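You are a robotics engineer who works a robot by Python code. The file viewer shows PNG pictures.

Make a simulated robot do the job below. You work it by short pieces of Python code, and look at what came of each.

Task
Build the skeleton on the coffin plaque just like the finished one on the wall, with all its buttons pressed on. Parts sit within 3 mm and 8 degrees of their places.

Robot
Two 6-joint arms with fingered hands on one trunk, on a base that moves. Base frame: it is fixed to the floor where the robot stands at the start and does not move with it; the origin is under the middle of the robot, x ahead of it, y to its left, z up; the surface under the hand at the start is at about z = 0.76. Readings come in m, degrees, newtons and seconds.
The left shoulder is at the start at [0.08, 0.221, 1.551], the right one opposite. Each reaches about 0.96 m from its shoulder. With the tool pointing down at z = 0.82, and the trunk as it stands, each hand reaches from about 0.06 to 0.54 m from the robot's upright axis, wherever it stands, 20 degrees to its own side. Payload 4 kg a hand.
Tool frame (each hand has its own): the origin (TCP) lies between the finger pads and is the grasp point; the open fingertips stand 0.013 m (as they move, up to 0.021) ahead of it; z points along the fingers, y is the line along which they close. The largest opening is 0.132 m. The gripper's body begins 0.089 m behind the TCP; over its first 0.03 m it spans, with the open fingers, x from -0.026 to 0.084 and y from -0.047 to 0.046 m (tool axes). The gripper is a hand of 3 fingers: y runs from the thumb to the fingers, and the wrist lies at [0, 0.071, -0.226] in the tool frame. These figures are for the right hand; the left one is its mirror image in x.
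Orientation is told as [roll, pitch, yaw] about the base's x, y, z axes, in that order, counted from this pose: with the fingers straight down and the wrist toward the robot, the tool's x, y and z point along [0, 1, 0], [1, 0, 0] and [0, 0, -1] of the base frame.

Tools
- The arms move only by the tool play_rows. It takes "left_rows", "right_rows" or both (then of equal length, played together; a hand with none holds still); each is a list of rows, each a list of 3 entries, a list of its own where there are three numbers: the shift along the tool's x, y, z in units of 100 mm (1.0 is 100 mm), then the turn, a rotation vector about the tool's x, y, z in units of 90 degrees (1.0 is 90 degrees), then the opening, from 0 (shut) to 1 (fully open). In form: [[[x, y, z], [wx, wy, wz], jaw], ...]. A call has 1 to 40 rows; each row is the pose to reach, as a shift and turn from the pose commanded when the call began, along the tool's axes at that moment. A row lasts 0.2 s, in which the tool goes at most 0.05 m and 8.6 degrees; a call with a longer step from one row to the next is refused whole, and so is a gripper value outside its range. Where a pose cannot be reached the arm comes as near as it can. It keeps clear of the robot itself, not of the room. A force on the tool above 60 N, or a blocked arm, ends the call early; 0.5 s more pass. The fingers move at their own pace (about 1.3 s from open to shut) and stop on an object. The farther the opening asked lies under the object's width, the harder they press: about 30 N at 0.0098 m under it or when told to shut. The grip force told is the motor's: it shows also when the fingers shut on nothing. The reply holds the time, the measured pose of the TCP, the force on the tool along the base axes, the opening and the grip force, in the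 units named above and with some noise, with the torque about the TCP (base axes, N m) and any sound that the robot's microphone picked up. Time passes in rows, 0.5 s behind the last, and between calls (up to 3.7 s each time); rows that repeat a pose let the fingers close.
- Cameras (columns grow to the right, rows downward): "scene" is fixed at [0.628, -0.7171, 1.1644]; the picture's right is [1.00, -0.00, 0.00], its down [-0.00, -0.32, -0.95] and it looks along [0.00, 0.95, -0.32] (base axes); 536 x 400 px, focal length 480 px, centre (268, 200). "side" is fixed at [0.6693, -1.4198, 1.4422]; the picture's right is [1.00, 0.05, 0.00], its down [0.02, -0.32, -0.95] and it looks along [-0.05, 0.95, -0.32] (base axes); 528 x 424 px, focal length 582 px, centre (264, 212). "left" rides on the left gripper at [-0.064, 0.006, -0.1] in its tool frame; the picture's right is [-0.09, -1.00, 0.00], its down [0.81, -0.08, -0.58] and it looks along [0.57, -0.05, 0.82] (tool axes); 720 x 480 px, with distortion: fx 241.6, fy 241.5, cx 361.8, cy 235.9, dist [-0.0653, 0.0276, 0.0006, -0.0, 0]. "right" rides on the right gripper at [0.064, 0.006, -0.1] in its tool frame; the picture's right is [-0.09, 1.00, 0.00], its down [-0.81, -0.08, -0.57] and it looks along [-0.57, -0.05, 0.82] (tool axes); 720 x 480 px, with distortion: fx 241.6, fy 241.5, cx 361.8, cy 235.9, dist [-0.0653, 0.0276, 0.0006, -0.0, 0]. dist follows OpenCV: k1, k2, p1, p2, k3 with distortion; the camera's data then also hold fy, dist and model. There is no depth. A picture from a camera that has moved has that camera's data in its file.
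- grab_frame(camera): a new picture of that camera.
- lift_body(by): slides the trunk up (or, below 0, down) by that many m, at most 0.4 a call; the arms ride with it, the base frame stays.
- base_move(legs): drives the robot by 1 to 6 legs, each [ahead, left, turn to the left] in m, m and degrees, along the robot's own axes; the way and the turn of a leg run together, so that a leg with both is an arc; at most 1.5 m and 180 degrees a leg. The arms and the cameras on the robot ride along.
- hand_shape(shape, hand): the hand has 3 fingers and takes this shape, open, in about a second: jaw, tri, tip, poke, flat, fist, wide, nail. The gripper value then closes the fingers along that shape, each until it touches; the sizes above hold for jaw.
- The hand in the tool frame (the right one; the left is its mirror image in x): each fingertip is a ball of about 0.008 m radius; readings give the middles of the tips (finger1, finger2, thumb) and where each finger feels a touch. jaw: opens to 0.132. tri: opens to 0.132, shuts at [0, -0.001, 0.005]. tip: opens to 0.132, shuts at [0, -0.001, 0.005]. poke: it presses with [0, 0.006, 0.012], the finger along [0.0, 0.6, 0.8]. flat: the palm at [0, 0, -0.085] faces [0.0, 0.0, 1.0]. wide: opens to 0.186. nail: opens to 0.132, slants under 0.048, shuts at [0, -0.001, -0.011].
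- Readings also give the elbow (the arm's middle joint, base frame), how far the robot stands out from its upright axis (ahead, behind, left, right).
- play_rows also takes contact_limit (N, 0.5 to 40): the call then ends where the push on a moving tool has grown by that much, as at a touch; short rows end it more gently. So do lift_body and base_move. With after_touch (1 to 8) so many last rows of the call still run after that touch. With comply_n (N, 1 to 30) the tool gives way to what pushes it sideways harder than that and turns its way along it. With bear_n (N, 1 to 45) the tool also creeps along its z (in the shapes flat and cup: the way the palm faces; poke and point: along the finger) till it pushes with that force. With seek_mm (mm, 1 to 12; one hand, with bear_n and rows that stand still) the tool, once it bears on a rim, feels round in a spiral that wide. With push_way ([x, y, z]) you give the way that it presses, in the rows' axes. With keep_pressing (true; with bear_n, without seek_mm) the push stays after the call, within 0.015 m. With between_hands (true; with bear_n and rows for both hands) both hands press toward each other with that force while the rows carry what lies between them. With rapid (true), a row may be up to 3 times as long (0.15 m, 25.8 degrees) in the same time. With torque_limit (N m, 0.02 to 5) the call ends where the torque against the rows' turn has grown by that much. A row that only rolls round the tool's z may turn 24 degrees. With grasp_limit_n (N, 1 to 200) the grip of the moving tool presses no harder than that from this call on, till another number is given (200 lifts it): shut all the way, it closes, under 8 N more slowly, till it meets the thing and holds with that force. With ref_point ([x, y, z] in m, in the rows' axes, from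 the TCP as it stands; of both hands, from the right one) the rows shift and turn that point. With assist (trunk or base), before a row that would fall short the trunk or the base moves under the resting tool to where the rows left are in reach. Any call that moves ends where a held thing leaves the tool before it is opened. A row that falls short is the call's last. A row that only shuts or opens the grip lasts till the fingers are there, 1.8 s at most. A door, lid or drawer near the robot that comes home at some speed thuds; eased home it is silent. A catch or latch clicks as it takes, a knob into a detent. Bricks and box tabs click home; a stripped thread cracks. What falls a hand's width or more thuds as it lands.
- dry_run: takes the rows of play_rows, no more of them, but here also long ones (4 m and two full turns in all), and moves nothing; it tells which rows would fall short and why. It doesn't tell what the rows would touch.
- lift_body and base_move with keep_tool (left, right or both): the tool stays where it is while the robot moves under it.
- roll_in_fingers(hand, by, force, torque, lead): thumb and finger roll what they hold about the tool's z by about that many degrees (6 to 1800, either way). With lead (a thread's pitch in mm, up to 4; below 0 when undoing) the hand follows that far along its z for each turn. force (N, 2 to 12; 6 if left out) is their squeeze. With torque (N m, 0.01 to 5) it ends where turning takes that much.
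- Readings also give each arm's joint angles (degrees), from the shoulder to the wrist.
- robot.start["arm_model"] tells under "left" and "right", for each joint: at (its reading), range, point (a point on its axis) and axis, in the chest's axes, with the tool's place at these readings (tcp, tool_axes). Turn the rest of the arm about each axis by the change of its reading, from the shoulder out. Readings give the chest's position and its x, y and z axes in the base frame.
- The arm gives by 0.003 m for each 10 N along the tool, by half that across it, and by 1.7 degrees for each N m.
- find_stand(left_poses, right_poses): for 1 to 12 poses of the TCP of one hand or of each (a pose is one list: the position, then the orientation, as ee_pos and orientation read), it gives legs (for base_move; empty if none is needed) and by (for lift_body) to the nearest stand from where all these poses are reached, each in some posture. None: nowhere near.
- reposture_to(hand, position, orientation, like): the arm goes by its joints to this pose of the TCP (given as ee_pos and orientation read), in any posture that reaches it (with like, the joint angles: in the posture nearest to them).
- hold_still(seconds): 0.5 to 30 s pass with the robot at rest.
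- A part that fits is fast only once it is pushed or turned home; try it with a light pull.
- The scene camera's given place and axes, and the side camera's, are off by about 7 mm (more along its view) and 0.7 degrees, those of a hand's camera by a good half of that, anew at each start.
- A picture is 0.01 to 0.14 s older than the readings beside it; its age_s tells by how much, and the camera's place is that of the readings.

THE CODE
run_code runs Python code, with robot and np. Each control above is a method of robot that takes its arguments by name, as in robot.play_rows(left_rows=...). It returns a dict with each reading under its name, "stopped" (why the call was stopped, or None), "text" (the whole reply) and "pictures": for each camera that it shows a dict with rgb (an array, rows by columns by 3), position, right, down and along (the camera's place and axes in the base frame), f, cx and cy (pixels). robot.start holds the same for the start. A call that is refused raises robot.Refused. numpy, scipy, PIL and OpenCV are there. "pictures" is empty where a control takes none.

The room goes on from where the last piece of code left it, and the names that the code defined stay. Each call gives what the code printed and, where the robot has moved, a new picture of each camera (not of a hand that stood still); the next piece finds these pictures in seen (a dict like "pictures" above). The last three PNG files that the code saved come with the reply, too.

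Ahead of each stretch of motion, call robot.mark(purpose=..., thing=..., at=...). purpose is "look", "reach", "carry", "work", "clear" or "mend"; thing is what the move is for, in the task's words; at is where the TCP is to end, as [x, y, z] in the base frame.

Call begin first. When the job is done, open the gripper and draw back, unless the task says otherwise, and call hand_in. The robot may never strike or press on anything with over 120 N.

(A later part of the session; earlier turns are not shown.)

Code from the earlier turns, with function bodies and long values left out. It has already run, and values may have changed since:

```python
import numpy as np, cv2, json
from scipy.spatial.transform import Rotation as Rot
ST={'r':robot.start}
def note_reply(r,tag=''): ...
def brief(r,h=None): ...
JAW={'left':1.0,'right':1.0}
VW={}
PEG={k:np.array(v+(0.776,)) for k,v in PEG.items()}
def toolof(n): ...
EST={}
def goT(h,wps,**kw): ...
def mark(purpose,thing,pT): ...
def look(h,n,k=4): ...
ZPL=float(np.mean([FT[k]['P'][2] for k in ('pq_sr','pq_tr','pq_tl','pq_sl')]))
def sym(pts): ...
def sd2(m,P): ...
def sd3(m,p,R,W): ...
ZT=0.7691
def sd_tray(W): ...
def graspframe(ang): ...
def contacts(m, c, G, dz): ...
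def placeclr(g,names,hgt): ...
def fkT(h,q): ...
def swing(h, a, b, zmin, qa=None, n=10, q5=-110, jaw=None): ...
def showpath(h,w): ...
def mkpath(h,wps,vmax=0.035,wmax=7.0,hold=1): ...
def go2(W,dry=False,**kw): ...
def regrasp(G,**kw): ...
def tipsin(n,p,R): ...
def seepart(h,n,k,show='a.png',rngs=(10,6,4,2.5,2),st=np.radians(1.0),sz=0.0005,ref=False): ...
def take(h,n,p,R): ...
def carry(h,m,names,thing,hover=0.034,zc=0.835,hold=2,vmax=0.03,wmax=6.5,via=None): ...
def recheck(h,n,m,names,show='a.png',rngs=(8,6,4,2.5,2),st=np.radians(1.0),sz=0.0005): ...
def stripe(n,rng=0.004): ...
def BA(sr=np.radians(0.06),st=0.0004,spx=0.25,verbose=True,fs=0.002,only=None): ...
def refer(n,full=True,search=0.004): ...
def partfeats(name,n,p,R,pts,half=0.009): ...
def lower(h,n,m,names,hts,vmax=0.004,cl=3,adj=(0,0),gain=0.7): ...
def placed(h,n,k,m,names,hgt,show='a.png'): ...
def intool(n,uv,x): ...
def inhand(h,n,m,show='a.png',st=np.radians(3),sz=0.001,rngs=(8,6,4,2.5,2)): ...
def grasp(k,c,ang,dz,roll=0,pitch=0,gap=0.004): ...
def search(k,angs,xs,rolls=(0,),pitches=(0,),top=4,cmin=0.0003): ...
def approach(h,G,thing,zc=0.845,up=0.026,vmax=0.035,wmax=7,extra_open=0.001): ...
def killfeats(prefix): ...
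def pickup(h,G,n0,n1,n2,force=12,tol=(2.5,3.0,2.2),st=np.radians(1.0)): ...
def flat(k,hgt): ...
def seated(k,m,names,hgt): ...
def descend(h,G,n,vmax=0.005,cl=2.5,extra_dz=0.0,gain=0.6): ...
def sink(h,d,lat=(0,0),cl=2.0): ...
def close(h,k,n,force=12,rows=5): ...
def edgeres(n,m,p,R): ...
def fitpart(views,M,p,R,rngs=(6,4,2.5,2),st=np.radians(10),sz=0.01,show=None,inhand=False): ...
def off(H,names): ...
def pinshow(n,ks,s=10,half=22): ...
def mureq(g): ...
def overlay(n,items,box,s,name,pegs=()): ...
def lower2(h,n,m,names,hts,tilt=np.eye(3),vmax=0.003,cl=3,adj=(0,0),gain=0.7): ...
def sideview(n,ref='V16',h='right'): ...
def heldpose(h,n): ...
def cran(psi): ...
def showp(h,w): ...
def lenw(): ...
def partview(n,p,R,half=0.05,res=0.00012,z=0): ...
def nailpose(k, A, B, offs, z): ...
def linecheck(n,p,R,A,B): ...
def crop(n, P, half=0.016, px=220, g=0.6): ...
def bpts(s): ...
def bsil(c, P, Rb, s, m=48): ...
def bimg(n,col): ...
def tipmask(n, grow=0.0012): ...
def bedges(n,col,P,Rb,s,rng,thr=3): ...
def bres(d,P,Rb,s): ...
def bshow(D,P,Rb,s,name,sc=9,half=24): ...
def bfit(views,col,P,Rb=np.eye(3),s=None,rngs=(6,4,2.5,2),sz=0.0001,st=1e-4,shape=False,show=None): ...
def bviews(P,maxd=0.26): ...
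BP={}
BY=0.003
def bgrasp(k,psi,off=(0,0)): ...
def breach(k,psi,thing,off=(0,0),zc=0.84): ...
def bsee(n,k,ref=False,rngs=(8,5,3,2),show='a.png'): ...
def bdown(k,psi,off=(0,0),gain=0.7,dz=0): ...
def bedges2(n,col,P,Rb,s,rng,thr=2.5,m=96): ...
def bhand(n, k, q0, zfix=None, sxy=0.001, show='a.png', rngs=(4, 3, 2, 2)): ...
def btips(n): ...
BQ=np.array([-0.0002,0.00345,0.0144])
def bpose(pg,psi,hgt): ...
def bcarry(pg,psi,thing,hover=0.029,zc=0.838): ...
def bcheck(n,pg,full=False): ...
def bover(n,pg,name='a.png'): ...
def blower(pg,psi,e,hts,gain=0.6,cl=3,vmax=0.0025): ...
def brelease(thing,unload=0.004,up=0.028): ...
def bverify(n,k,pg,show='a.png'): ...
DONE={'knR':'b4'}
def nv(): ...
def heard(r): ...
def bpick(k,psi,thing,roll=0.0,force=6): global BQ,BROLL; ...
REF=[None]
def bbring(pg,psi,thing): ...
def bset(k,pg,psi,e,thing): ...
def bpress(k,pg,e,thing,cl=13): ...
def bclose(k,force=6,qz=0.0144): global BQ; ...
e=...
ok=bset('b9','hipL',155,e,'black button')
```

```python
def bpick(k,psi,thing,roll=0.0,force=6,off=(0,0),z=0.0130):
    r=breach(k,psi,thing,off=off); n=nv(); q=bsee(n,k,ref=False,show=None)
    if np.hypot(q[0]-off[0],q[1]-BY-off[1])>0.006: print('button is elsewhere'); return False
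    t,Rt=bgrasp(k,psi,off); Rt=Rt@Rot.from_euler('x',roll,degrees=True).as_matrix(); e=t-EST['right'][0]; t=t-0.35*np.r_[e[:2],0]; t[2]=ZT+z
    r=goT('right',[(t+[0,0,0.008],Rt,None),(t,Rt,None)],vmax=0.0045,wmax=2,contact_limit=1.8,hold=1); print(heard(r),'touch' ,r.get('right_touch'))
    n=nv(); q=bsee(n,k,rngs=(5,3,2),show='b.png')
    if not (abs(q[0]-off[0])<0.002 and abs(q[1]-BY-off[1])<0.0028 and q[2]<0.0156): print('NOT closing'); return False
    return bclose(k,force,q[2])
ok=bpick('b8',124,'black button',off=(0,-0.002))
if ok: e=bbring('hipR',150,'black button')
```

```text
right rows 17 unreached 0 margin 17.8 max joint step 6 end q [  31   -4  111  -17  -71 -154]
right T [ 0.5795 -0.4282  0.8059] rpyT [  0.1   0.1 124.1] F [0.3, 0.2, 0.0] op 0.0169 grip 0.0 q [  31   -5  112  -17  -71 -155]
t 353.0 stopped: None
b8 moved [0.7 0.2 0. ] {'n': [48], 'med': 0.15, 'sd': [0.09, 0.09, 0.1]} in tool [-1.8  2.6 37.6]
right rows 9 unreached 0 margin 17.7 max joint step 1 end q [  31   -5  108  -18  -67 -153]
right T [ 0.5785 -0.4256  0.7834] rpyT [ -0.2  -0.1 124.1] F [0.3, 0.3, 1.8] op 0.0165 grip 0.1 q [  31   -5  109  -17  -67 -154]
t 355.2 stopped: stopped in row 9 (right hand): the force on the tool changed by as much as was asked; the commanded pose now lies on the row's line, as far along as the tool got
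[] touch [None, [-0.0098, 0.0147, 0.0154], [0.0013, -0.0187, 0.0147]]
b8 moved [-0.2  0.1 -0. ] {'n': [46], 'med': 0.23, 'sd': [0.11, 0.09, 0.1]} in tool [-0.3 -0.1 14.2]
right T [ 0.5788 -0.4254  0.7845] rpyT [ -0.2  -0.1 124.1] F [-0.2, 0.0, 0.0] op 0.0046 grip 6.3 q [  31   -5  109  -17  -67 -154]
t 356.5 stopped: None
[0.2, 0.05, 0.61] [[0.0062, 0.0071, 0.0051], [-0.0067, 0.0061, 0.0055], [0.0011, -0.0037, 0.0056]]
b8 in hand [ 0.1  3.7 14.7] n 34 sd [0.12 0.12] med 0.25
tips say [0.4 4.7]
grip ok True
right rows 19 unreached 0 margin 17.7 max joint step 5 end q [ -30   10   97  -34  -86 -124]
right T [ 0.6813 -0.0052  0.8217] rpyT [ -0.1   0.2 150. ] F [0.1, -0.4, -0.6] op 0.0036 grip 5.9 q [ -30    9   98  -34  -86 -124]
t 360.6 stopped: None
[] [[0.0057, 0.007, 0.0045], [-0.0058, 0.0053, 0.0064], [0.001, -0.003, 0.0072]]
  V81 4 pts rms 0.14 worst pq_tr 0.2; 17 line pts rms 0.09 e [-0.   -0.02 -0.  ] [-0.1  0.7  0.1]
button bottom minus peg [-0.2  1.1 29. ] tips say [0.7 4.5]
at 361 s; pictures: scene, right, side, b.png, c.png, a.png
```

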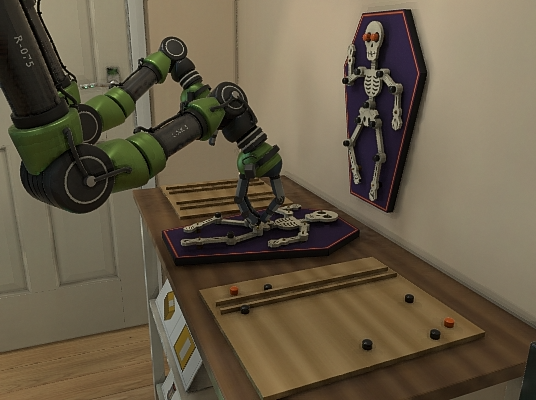

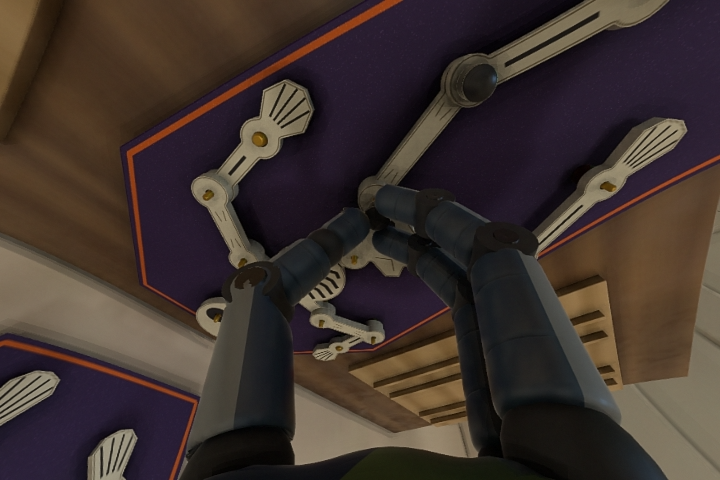

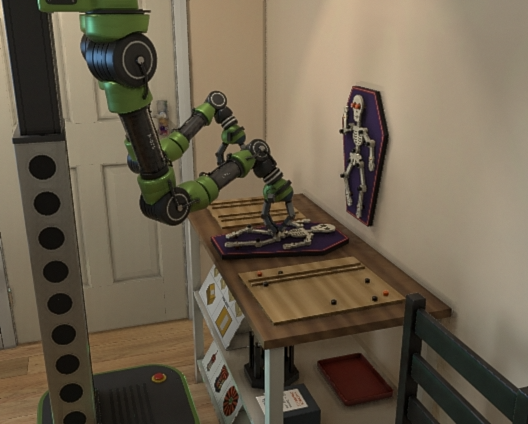

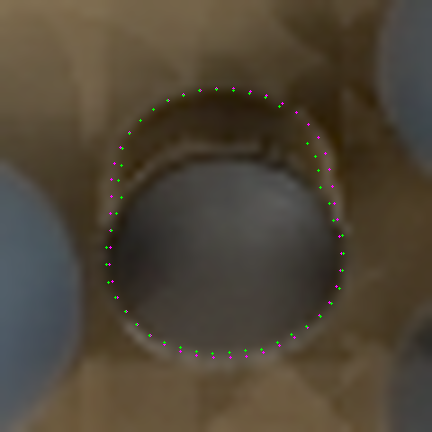

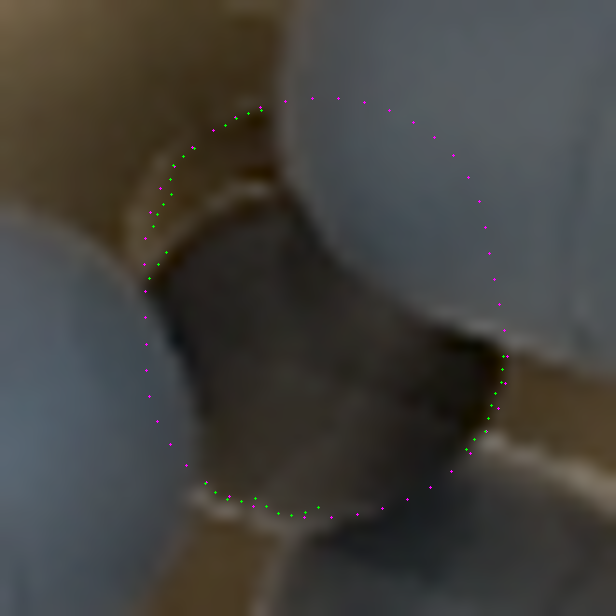

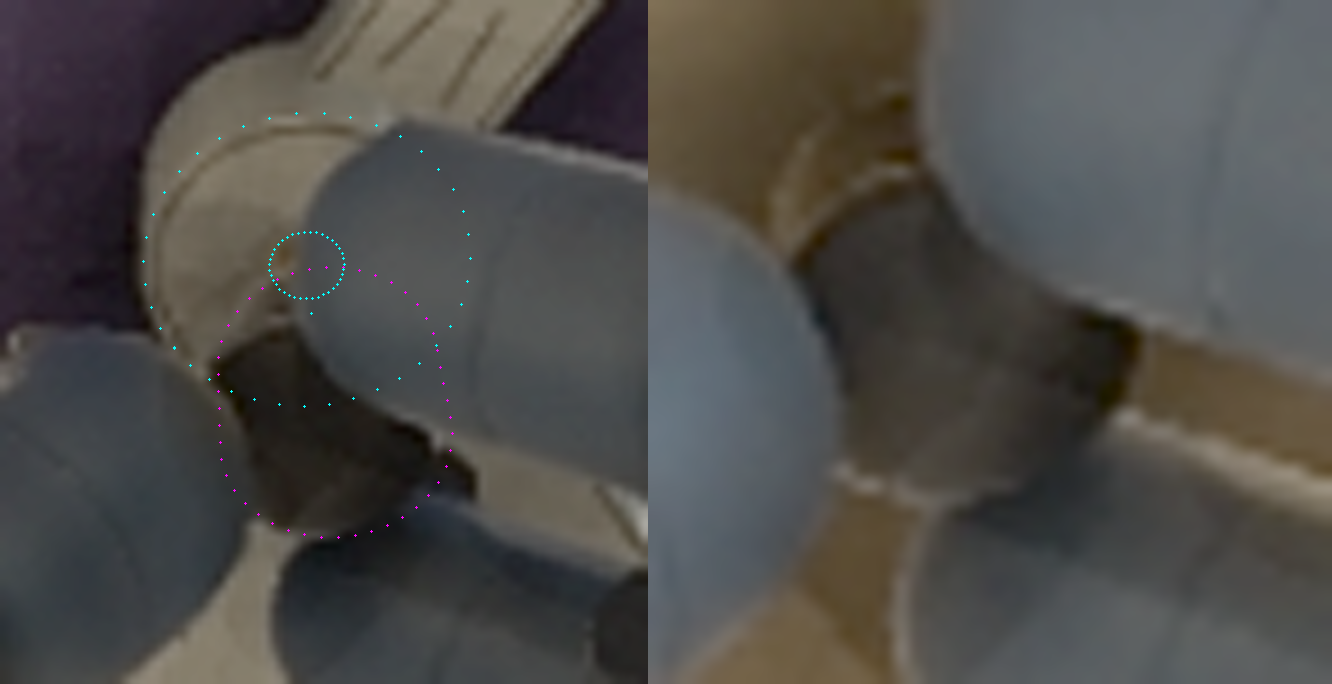

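```python
BQ=np.array([0.0003,0.0036,0.0147]); tp,tR=toolof('V81'); e=tp+tR@BQ-np.r_[PEG['hipR'][:2],ZPL]; print(np.round(e*1e3,1))
ok=bset('b8','hipR',150,e,'black button'); print(ok)
```

```text
[ 0.3  0.7 29. ]
right rows 8 unreached 0 margin 29.4 max joint step 1 end q [ -30   10   96  -34  -84 -123]
right T [ 0.6799 -0.0049  0.8162] rpyT [  0.   -0.3 150.1] F [0.6, -0.8, 0.4] op 0.0037 grip 6.3 q [ -30    9   98  -34  -86 -124]
t 362.3 stopped: stopped in row 6 (right hand): the force on the tool changed by as much as was asked; the commanded pose now lies on the row's line, as far along as the tool got
[] [[0.0062, 0.0073, 0.0052], [-0.0056, 0.005, 0.0051], [0.001, -0.0038, 0.0072]]
  V82 4 pts rms 0.15 worst w_bl 0.2; 16 line pts rms 0.06 e [ 0.   -0.   -0.01] [-0.1  0.6  0.1]
button bottom minus peg [-1.1  1.  24.2] tips say [0.7 4.5]
NOT entered
False
at 362 s; pictures: scene, right, side, b.png
```

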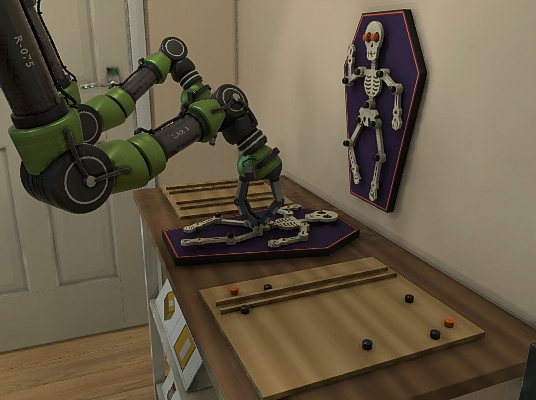

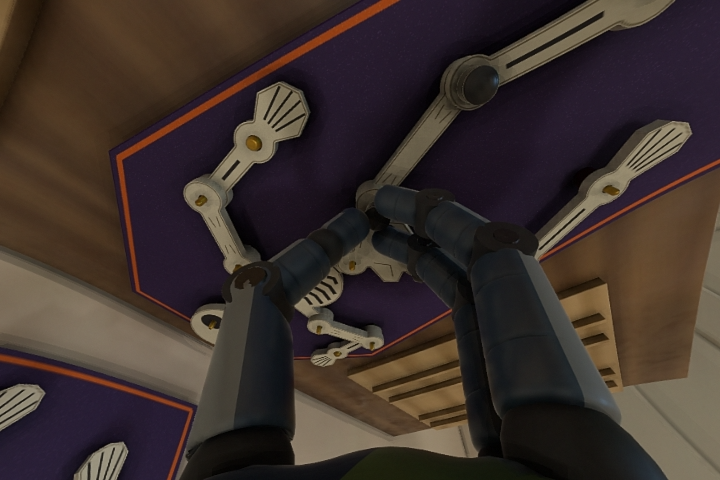

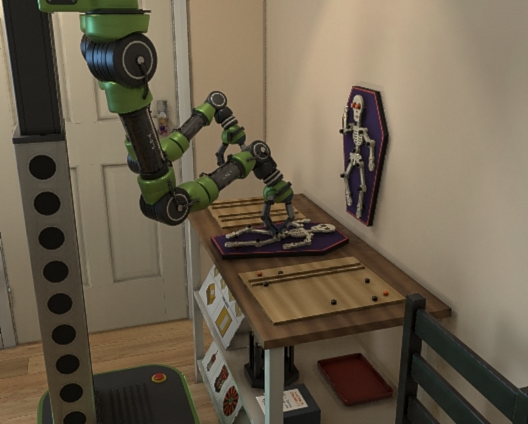

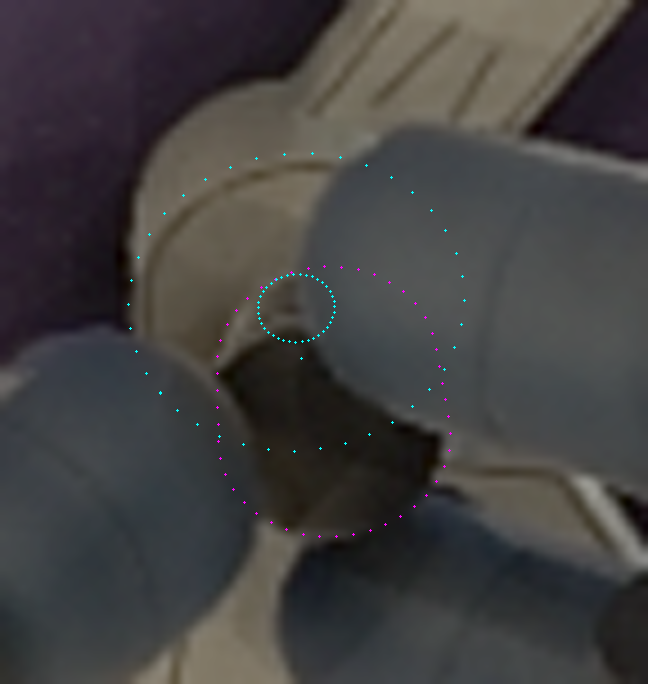

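```python
e=toolof('V82')[0]+toolof('V82')[1]@BQ-np.r_[PEG['hipR'][:2],ZPL]; mark('carry','black button',bpose('hipR',150,0.0176)[0])
r=blower('hipR',150,e,[0.0245],gain=0.9,cl=2,vmax=0.002); n=nv(); e=bcheck(n,'hipR'); bover(n,'hipR','c.png')
if np.hypot(*e[:2])<0.0009: ok=bset('b8','hipR',150,e,'black button'); print(ok)
```

```text
right rows 3 unreached 0 margin 29.7 max joint step 1 end q [ -30   10   97  -34  -85 -123]
right T [ 0.6807 -0.0055  0.8163] rpyT [  0.   -0.3 150.1] F [0.6, 0.8, 1.2] op 0.0037 grip 6.1 q [ -30    9   98  -34  -86 -124]
t 363.0 stopped: None
  V83 4 pts rms 0.24 worst w_bl 0.3; 16 line pts rms 0.10 e [-0.01 -0.   -0.02] [0.  0.9 0.2]
button bottom minus peg [-0.9  0.3 24. ] tips say [0.7 4.5]
at 363 s; pictures: scene, side, c.png
```

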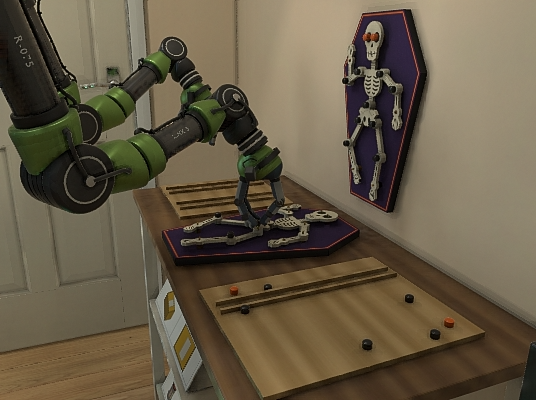

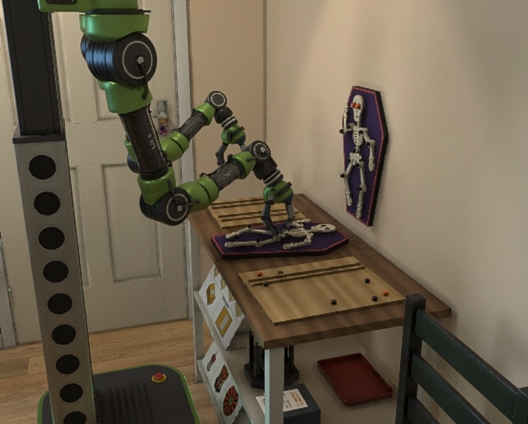

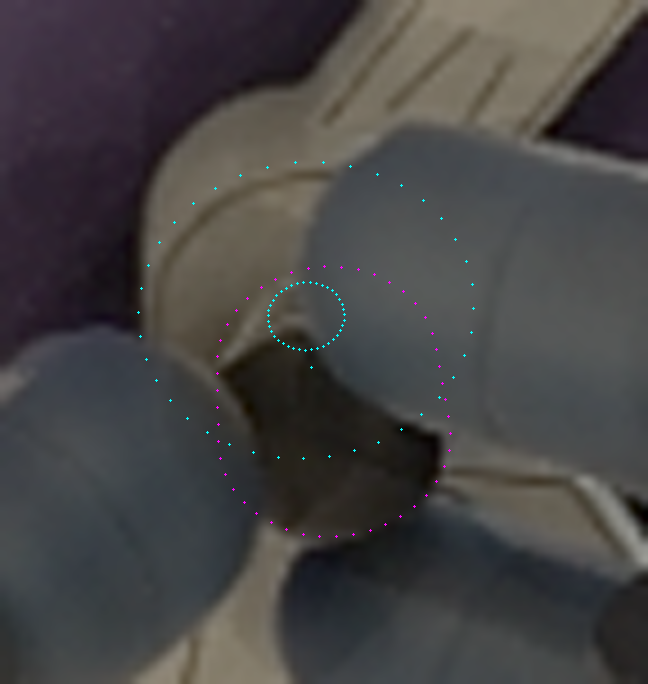

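```python
r=blower('hipR',150,e,[0.0236,0.0180],gain=1.0,cl=3,vmax=0.0015); print(heard(r),r.get('right_touch')); n=nv(); e=bcheck(n,'hipR'); bover(n,'hipR','b.png')
if e[2]<0.0222: print(bpress('b8','hipR',e,'black button'))
```

```text
right rows 8 unreached 0 margin 29.8 max joint step 1 end q [ -30   10   96  -34  -84 -123]
right T [ 0.6819 -0.0065  0.8123] rpyT [  0.    0.3 149.9] F [0.5, 0.8, 1.2] op 0.0036 grip 6.0 q [ -30    9   97  -34  -84 -123]
t 364.8 stopped: None
[] [[0.0058, 0.0078, 0.0062], [-0.0063, 0.0045, 0.005], [0.001, -0.0024, 0.007]]
  V84 3 pts rms 0.23 worst pq_sl 0.3; 15 line pts rms 0.16 e [ 0.   -0.09 -0.02] [-0.2  0.2  0.7]
button bottom minus peg [ 1.1 -0.7 19.1] tips say [0.7 4.9]
right rows 10 unreached 0 margin 30.7 max joint step 1 end q [ -30    9   95  -34  -83 -122]
right T [ 0.683  -0.0071  0.8097] rpyT [  0.    0.3 149.9] F [-0.4, -2.7, 3.8] op 0.0028 grip 6.3 q [ -30    9   97  -34  -84 -123]
t 367.1 stopped: stopped in row 9 (right hand): the force on the tool changed by as much as was asked; the commanded pose now lies on the row's line, as far along as the tool got
['heard: snap'] None [[0.0073, 0.009, 0.0061], [-0.0057, 0.0065, 0.0053], [0.0013, -0.0018, 0.0066]]
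right T [ 0.6842 -0.0066  0.8376] rpyT [  0.    0.3 149.9] F [0.6, 0.1, -0.8] op 0.0151 grip 0.0 q [ -30   10  100  -34  -88 -126]
t 369.7 stopped: None
[]
  V85 7 pts rms 0.25 worst w_br 0.4; 17 line pts rms 0.08 e [ 0.01  0.12 -0.01] [ 0.9 -0.  -0.2]
hipR button (height fixed) minus peg [ 0.5  0.1 17.4] {'n': [31], 'med': 0.07, 'sd': [0.1, 0.11, 0.1]}
True
at 370 s; pictures: scene, right, side, b.png, a.png
```

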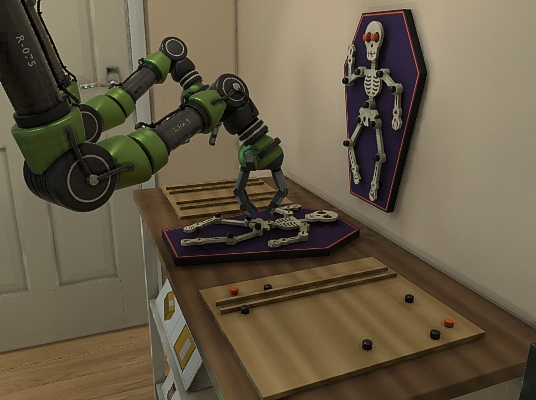

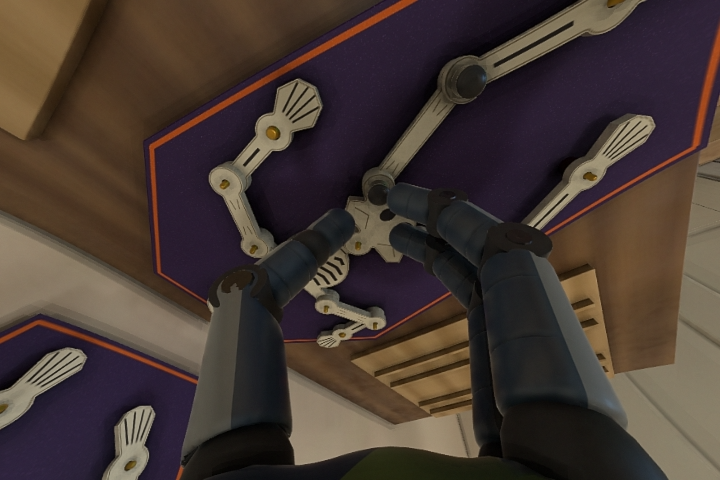

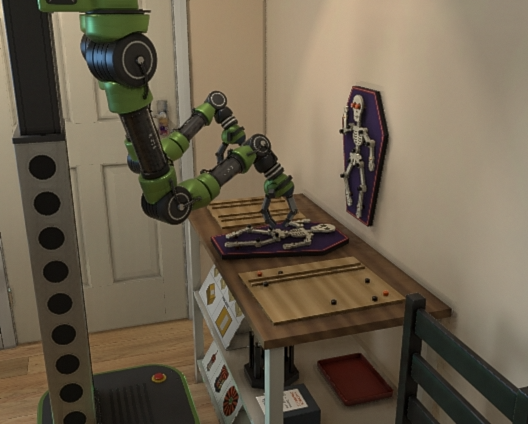

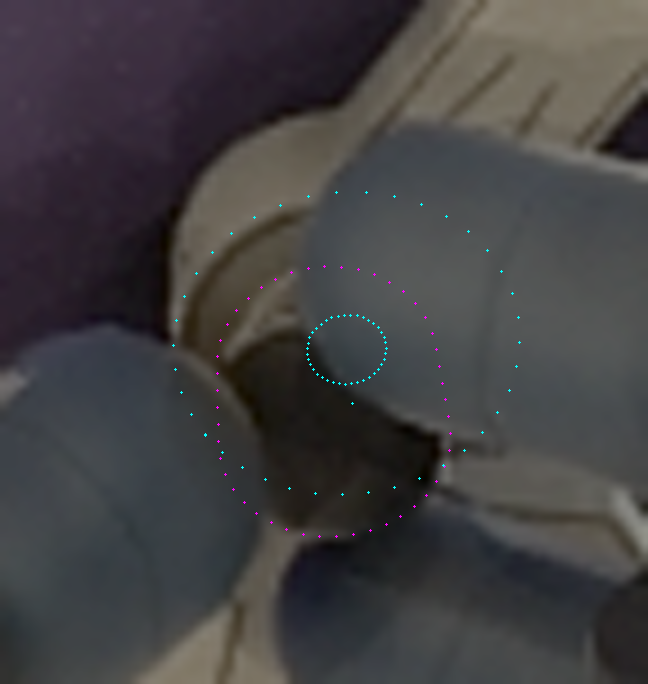

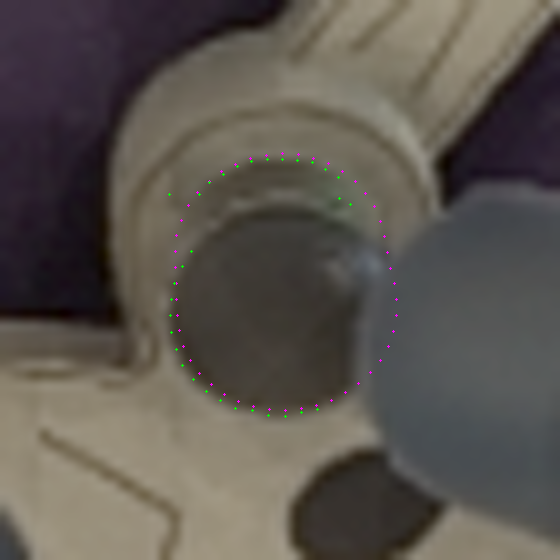

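```python
def blower(pg,psi,e,hts,gain=0.6,cl=3,vmax=0.0025):
    p0,R0_=EST['right']; w=[(p0+np.r_[-gain*e[:2],z-e[2]],R0_,None) for z in hts]
    return goT('right',w,vmax=vmax,wmax=1.5,contact_limit=cl,hold=1)
def bset(k,pg,psi,e,thing):
    if np.hypot(*e[:2])>0.0010:
        r=blower(pg,psi,e,[0.0255],gain=0.8,cl=2); e=bcheck(nv(),pg)
        if np.hypot(*e[:2])>0.0012: print('still off'); return False
    r=blower(pg,psi,e,[min(0.0245,e[2]-0.001),0.0180],gain=0.75,cl=3); snap=heard(r); print(snap,r.get('right_touch')); n=nv(); e=bcheck(n,pg); bover(n,pg,'b.png')
    if e[2]>0.0225: print('NOT entered'); return False
    return bpress(k,pg,e,thing)
ok=bpick('b3',120,'black button')
if ok: e=bbring('waist',150,'black button')
```

```text
right rows 15 unreached 0 margin 27.4 max joint step 5 end q [  22    9   95  -25  -73 -141]
right T [ 0.6834 -0.4173  0.8031] rpyT [  0.    0.2 120.1] F [0.0, 0.1, -0.4] op 0.015 grip 0.1 q [  22    9   96  -24  -73 -142]
t 373.0 stopped: None
b3 moved [ 0.9  1.1 -0. ] {'n': [34], 'med': 0.07, 'sd': [0.1, 0.09, 0.1]} in tool [-3.   4.6 34.4]
right rows 8 unreached 0 margin 30.8 max joint step 1 end q [  22    9   92  -25  -70 -140]
right T [ 0.6857 -0.4138  0.7829] rpyT [ -0.3  -0.1 120.2] F [0.8, -0.9, -0.2] op 0.0163 grip 0.0 q [  22    9   93  -25  -70 -140]
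t 375.5 stopped: stopped in row 8 (right hand): the force on the tool changed by as much as was asked; the commanded pose now lies on the row's line, as far along as the tool got
[] touch None
b3 moved [-1.4 -0.4 -0. ] {'n': [42], 'med': 0.2, 'sd': [0.11, 0.1, 0.1]} in tool [ 1.8  2.4 13.7]
right T [ 0.6858 -0.4138  0.7832] rpyT [ -0.3  -0.1 120.2] F [-0.4, 0.2, -1.0] op 0.0033 grip 4.1 q [  22    9   93  -25  -70 -140]
t 377.3 stopped: None
[-0.04, -0.11, 0.12] [[0.0064, 0.0058, 0.0063], [-0.006, 0.0053, 0.006], [-0.0001, -0.0044, 0.0056]]
b3 in hand [ 0.3  3.3 14.7] n 29 sd [0.12 0.14] med 0.24
tips say [0.3 3.6]
grip ok True
right rows 19 unreached 0 margin 29.4 max joint step 4 end q [ -31   17   88  -34  -84 -122]
right T [0.7182 0.0218 0.8224] rpyT [  0.1   0.1 150.1] F [0.1, 0.2, 0.6] op 0.0034 grip 4.3 q [ -31   16   89  -34  -84 -122]
t 381.3 stopped: None
[] [[0.0059, 0.0064, 0.0059], [-0.006, 0.0041, 0.0049], [-0.0002, -0.0041, 0.0071]]
  V89 6 pts rms 0.26 worst ribp1 0.6; 11 line pts rms 0.08 e [0.   0.04 0.04] [-0.3  0.2  0.3]
button bottom minus peg [ 1.1 -0.6 28.9] tips say [0.6 3.5]
at 381 s; pictures: scene, right, side, b.png, c.png, a.png
```

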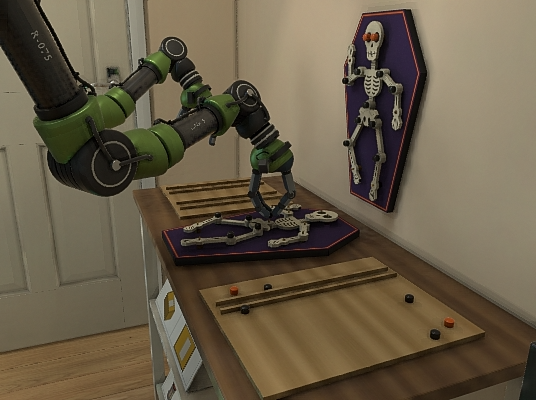

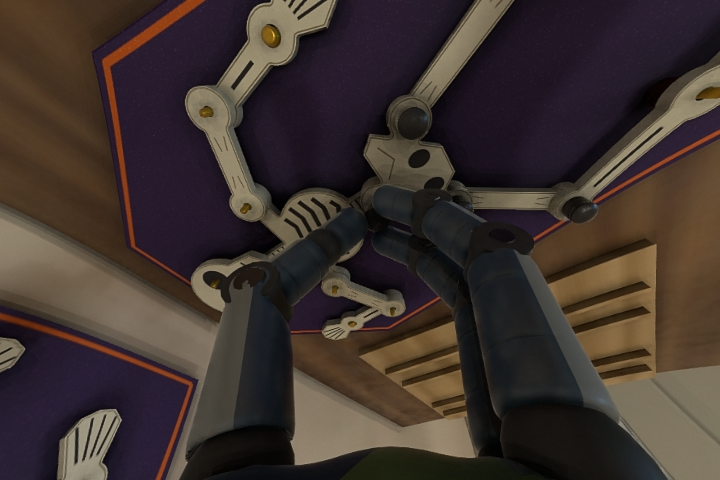

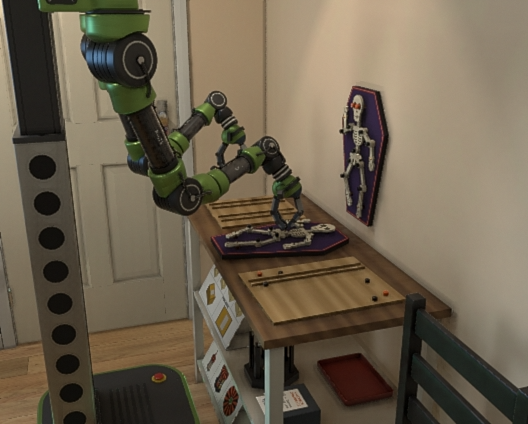

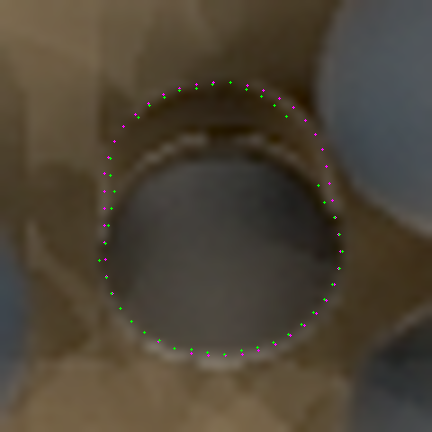

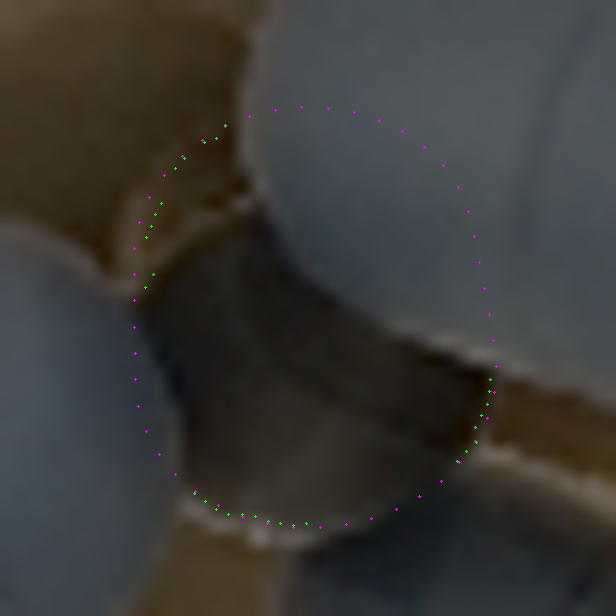

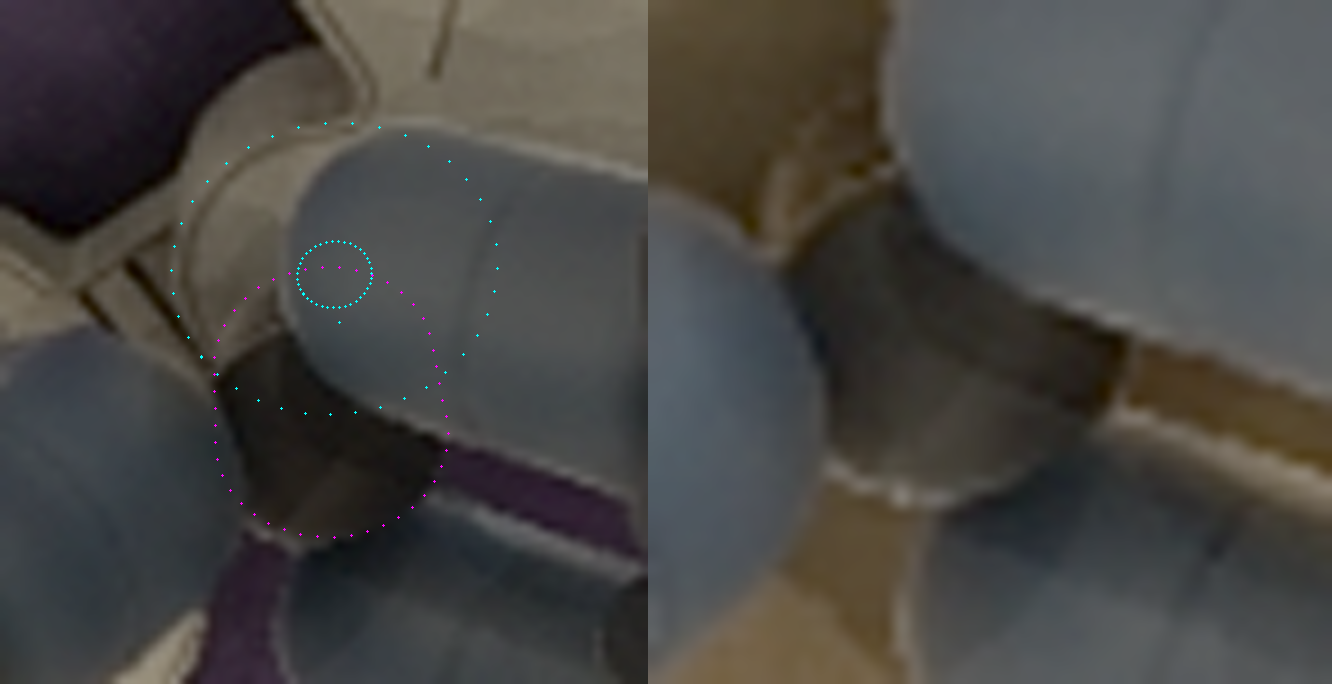

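```python
ok=bset('b3','waist',150,e,'black button'); print(ok)
```

```text
right rows 4 unreached 0 margin 31.3 max joint step 1 end q [ -31   17   88  -35  -83 -122]
right T [0.7173 0.0241 0.8187] rpyT [  0.1   0.1 150.1] F [-0.1, -0.2, -0.1] op 0.0034 grip 4.0 q [ -31   16   89  -34  -84 -122]
t 382.5 stopped: None
  V90 6 pts rms 0.39 worst ribp1 0.8; 11 line pts rms 0.05 e [ 0.02  0.02 -0.11] [-0.2  0.1  0.2]
button bottom minus peg [ 0.2  1.8 25.5] tips say [0.6 3.5]
still off
False
at 382 s; pictures: scene, right, side
```

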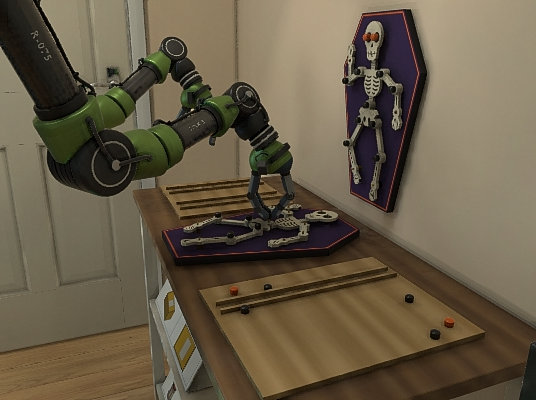

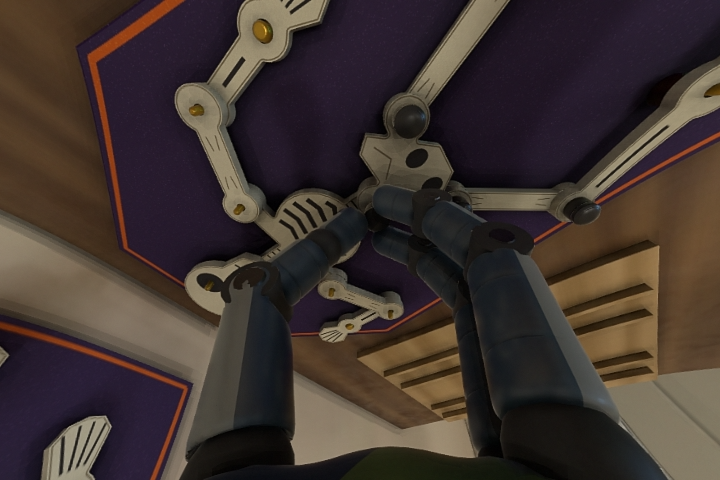

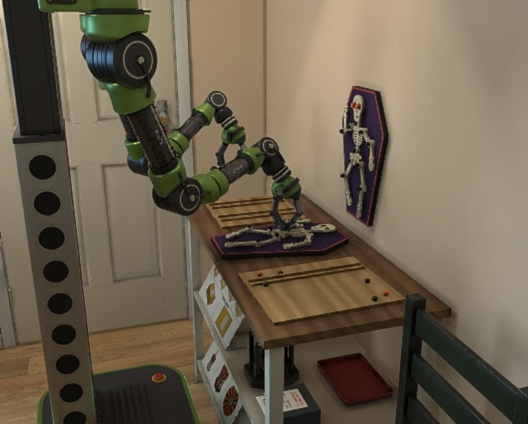

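```python
import inspect
e=toolof('V90')[0]+toolof('V90')[1]@BQ-np.r_[PEG['waist'][:2],ZPL]
print(np.round(e*1000,2), BQ)
```

```text
[ 0.16  1.82 25.48] [0.00029445 0.00344869 0.0147    ]
at 382 s; pictures: none, as the robot has not moved
```

```python
mark('carry','black button',EST['right'][0]-np.r_[e[:2],0.008])
r=blower('waist',150,e,[0.0252],gain=0.6,cl=2); print(heard(r),r.get('right_touch'))
n=nv(); e=bcheck(n,'waist'); bover(n,'waist','a.png')
```

```text
right rows 3 unreached 0 margin 31.4 max joint step 1 end q [ -31   17   88  -35  -84 -121]
right T [0.7183 0.023  0.818 ] rpyT [  0.1   0.1 150.1] F [0.9, 0.5, -0.7] op 0.0034 grip 4.4 q [ -31   16   89  -34  -84 -122]
t 383.4 stopped: None
[] [[0.0067, 0.0063, 0.0057], [-0.0063, 0.0037, 0.0053], [-0.0007, -0.0039, 0.0068]]
  V91 6 pts rms 0.25 worst ribp1 0.5; 11 line pts rms 0.07 e [-0.06  0.01  0.01] [ 0.3 -0.2  0.1]
button bottom minus peg [ 0.2  1.  25.1] tips say [0.6 3.5]
at 383 s; pictures: scene, side, a.png
```

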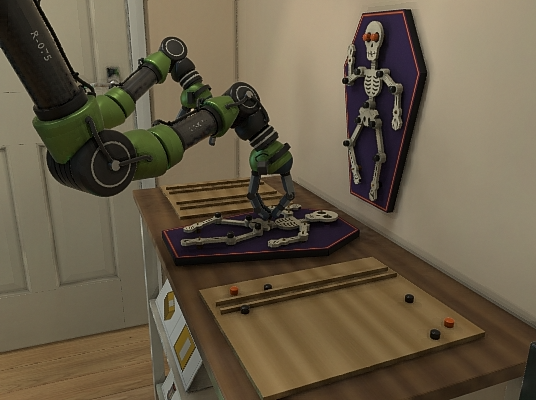

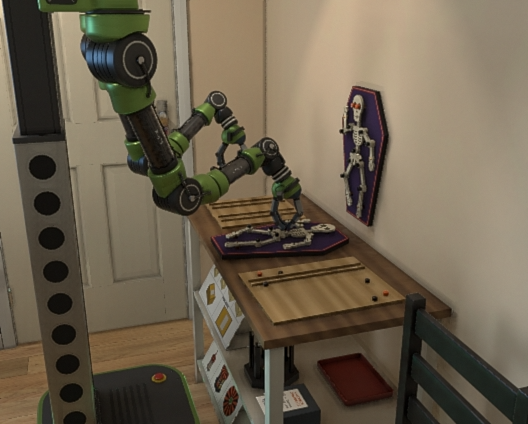

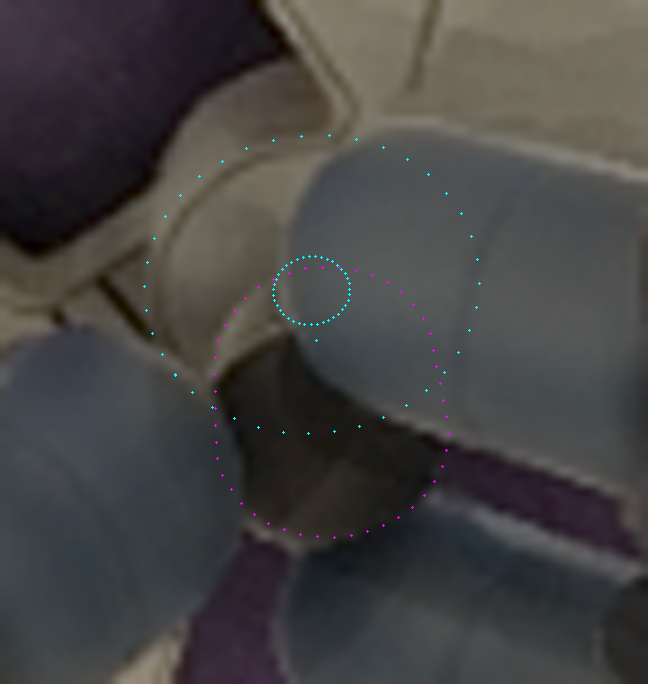

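```python
def bset2(k,pg,psi,e,thing,gain=0.75):
    r=blower(pg,psi,e,[min(0.0245,e[2]-0.0007),0.0180],gain=gain,cl=3); print(heard(r),r.get('right_touch')); n=nv(); e=bcheck(n,pg); bover(n,pg,'b.png')
    if e[2]>0.0225: print('NOT entered'); return False
    return bpress(k,pg,e,thing)
ok=bset2('b3','waist',150,e,'black button'); print(ok, DONE, BP)
```

```text
right rows 7 unreached 0 margin 31.5 max joint step 1 end q [ -31   17   87  -35  -83 -121]
right T [0.7183 0.0224 0.8111] rpyT [  0.1   0.1 150.1] F [0.8, -0.1, 0.3] op 0.0034 grip 4.1 q [ -31   16   88  -35  -83 -121]
t 385.1 stopped: None
[] [[0.0068, 0.0062, 0.0075], [-0.006, 0.0039, 0.0053], [-0.0002, -0.0036, 0.0065]]
  V92 4 pts rms 0.18 worst w_bl 0.3; 11 line pts rms 0.03 e [-0.    0.04 -0.01] [ 0.7 -0.2 -0.2]
button bottom minus peg [ 0.1 -0.1 18.7] tips say [0.6 3.5]
right rows 10 unreached 0 margin 32.4 max joint step 1 end q [ -31   16   86  -35  -82 -120]
right T [0.7175 0.0225 0.8085] rpyT [ -0.1   0.2 150.2] F [-2.1, -1.7, 12.1] op 0.0036 grip 6.0 q [ -31   16   87  -34  -82 -121]
t 387.3 stopped: None
['heard: snap'] [-1.75, -0.79, 11.76] [[0.0078, 0.0071, 0.0075], [-0.0065, 0.0052, 0.0067], [0.0, -0.0029, 0.0036]]
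right T [0.7193 0.0213 0.8352] rpyT [  0.    0.2 150.1] F [0.1, 0.4, -0.1] op 0.0167 grip 0.0 q [ -31   16   91  -34  -86 -123]
t 389.1 stopped: None
[]
  V93 5 pts rms 0.25 worst ribp1 0.5; 13 line pts rms 0.06 e [-0.02  0.04  0.06] [0.1 0.  0.4]
waist button (height fixed) minus peg [-0.   0.1 17.4] {'n': [33], 'med': 0.24, 'sd': [0.12, 0.13, 0.1]}
True {'knR': 'b4', 'knL': 'b7', 'hipL': 'b9', 'hipR': 'b8', 'waist': 'b3'} {'o1': array([ 0.82539887, -0.40977774,  0.76921086]), 'o2': array([ 0.55968701, -0.20266413,  0.76927782]), 'b1': array([ 0.81550279, -0.32950541,  0.76922977]), 'b2': array([ 0.78581701, -0.42590156,  0.76924401]), 'b5': array([ 0.61520001, -0.21450671,  0.7691454 ]), 'b6': array([ 0.55665678, -0.26458602,  0.7691171 ])}
at 389 s; pictures: scene, right, side, b.png, a.png
```

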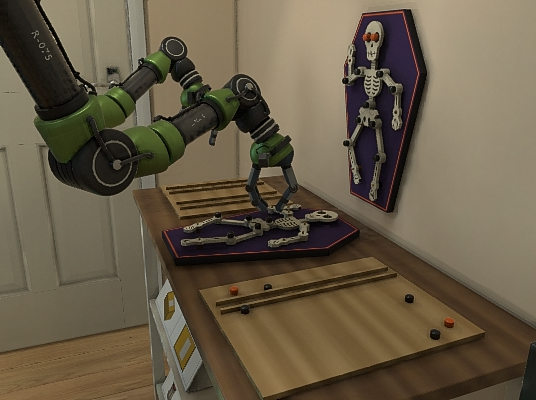

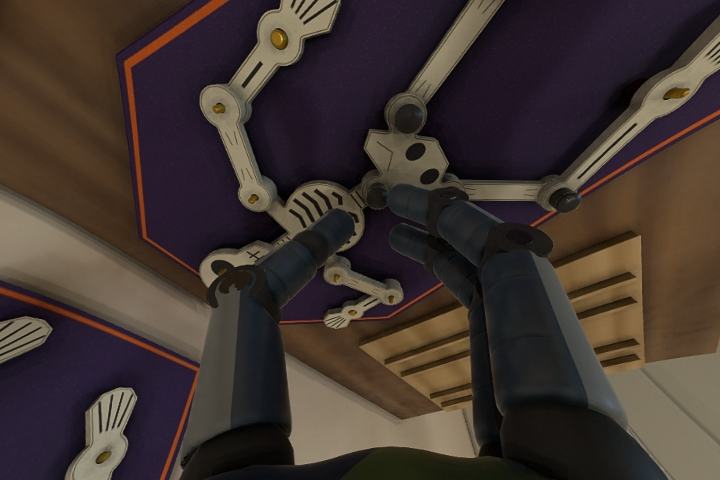

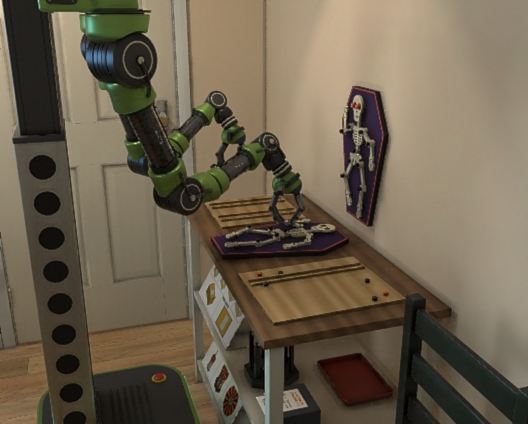

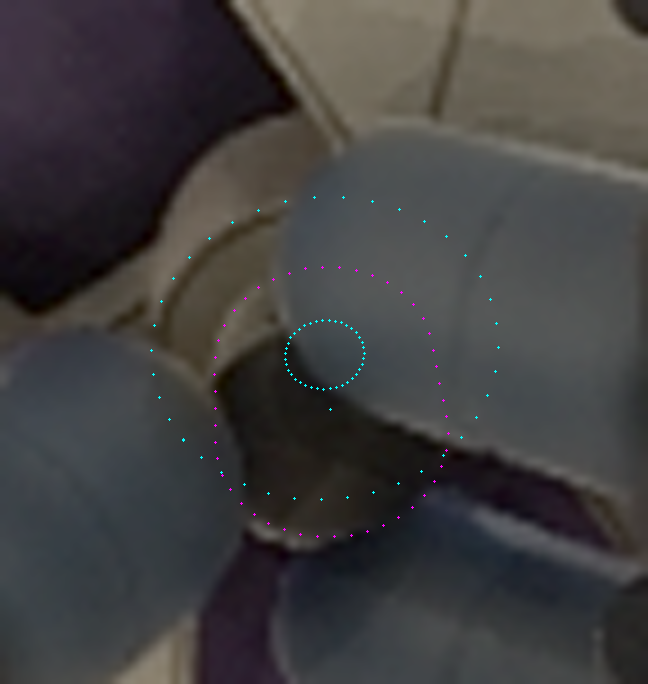

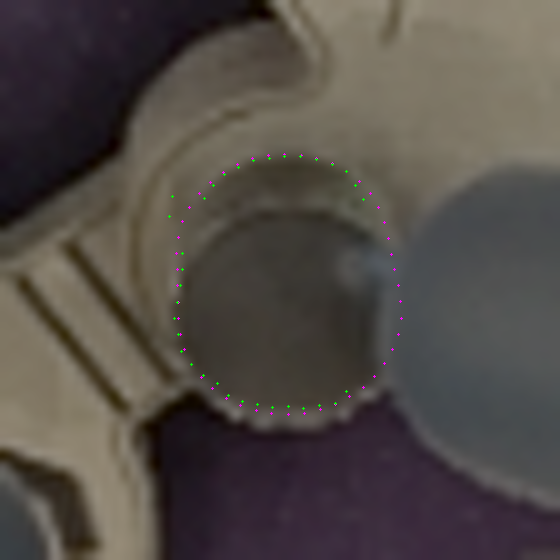

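```python
ok=bpick('b1',150,'black button'); print(ok)
```

```text
right rows 14 unreached 0 margin 13.2 max joint step 5 end q [  12   23   75  -14  -61 -159]
right T [ 0.8195 -0.3317  0.804 ] rpyT [  0.    0.1 150.1] F [-0.3, -0.4, -0.6] op 0.0167 grip 0.0 q [  12   23   76  -13  -61 -159]
t 392.5 stopped: None
b1 moved [ 0.6 -0.4 -0. ] {'n': [36], 'med': 0.11, 'sd': [0.1, 0.1, 0.1]} in tool [-0.7  3.8 34.1]
right rows 8 unreached 0 margin 13.0 max joint step 1 end q [  12   23   72  -14  -57 -158]
right T [ 0.816  -0.3311  0.7832] rpyT [  0.    0.1 150.1] F [-0.6, -0.7, 0.2] op 0.0167 grip 0.1 q [  12   22   74  -14  -58 -159]
t 394.3 stopped: None
[] touch None
b1 moved [-1.1  0.1 -0. ] {'n': [46], 'med': 0.27, 'sd': [0.11, 0.13, 0.1]} in tool [-0.7  0.5 13.8]
right T [ 0.816  -0.331   0.7836] rpyT [  0.    0.2 150.1] F [0.7, -0.6, 0.8] op 0.002 grip 6.2 q [  12   22   74  -14  -58 -159]
t 395.9 stopped: None
[0.14, 0.2, 0.58] [[0.0063, 0.0066, 0.0069], [-0.0066, 0.0068, 0.0065], [0.0005, -0.0031, 0.0067]]
b1 in hand [-0.2  3.9 14.7] n 32 sd [0.13 0.13] med 0.27
tips say [-0.4  3.7]
grip ok True
True
at 396 s; pictures: scene, right, side, b.png, c.png
```

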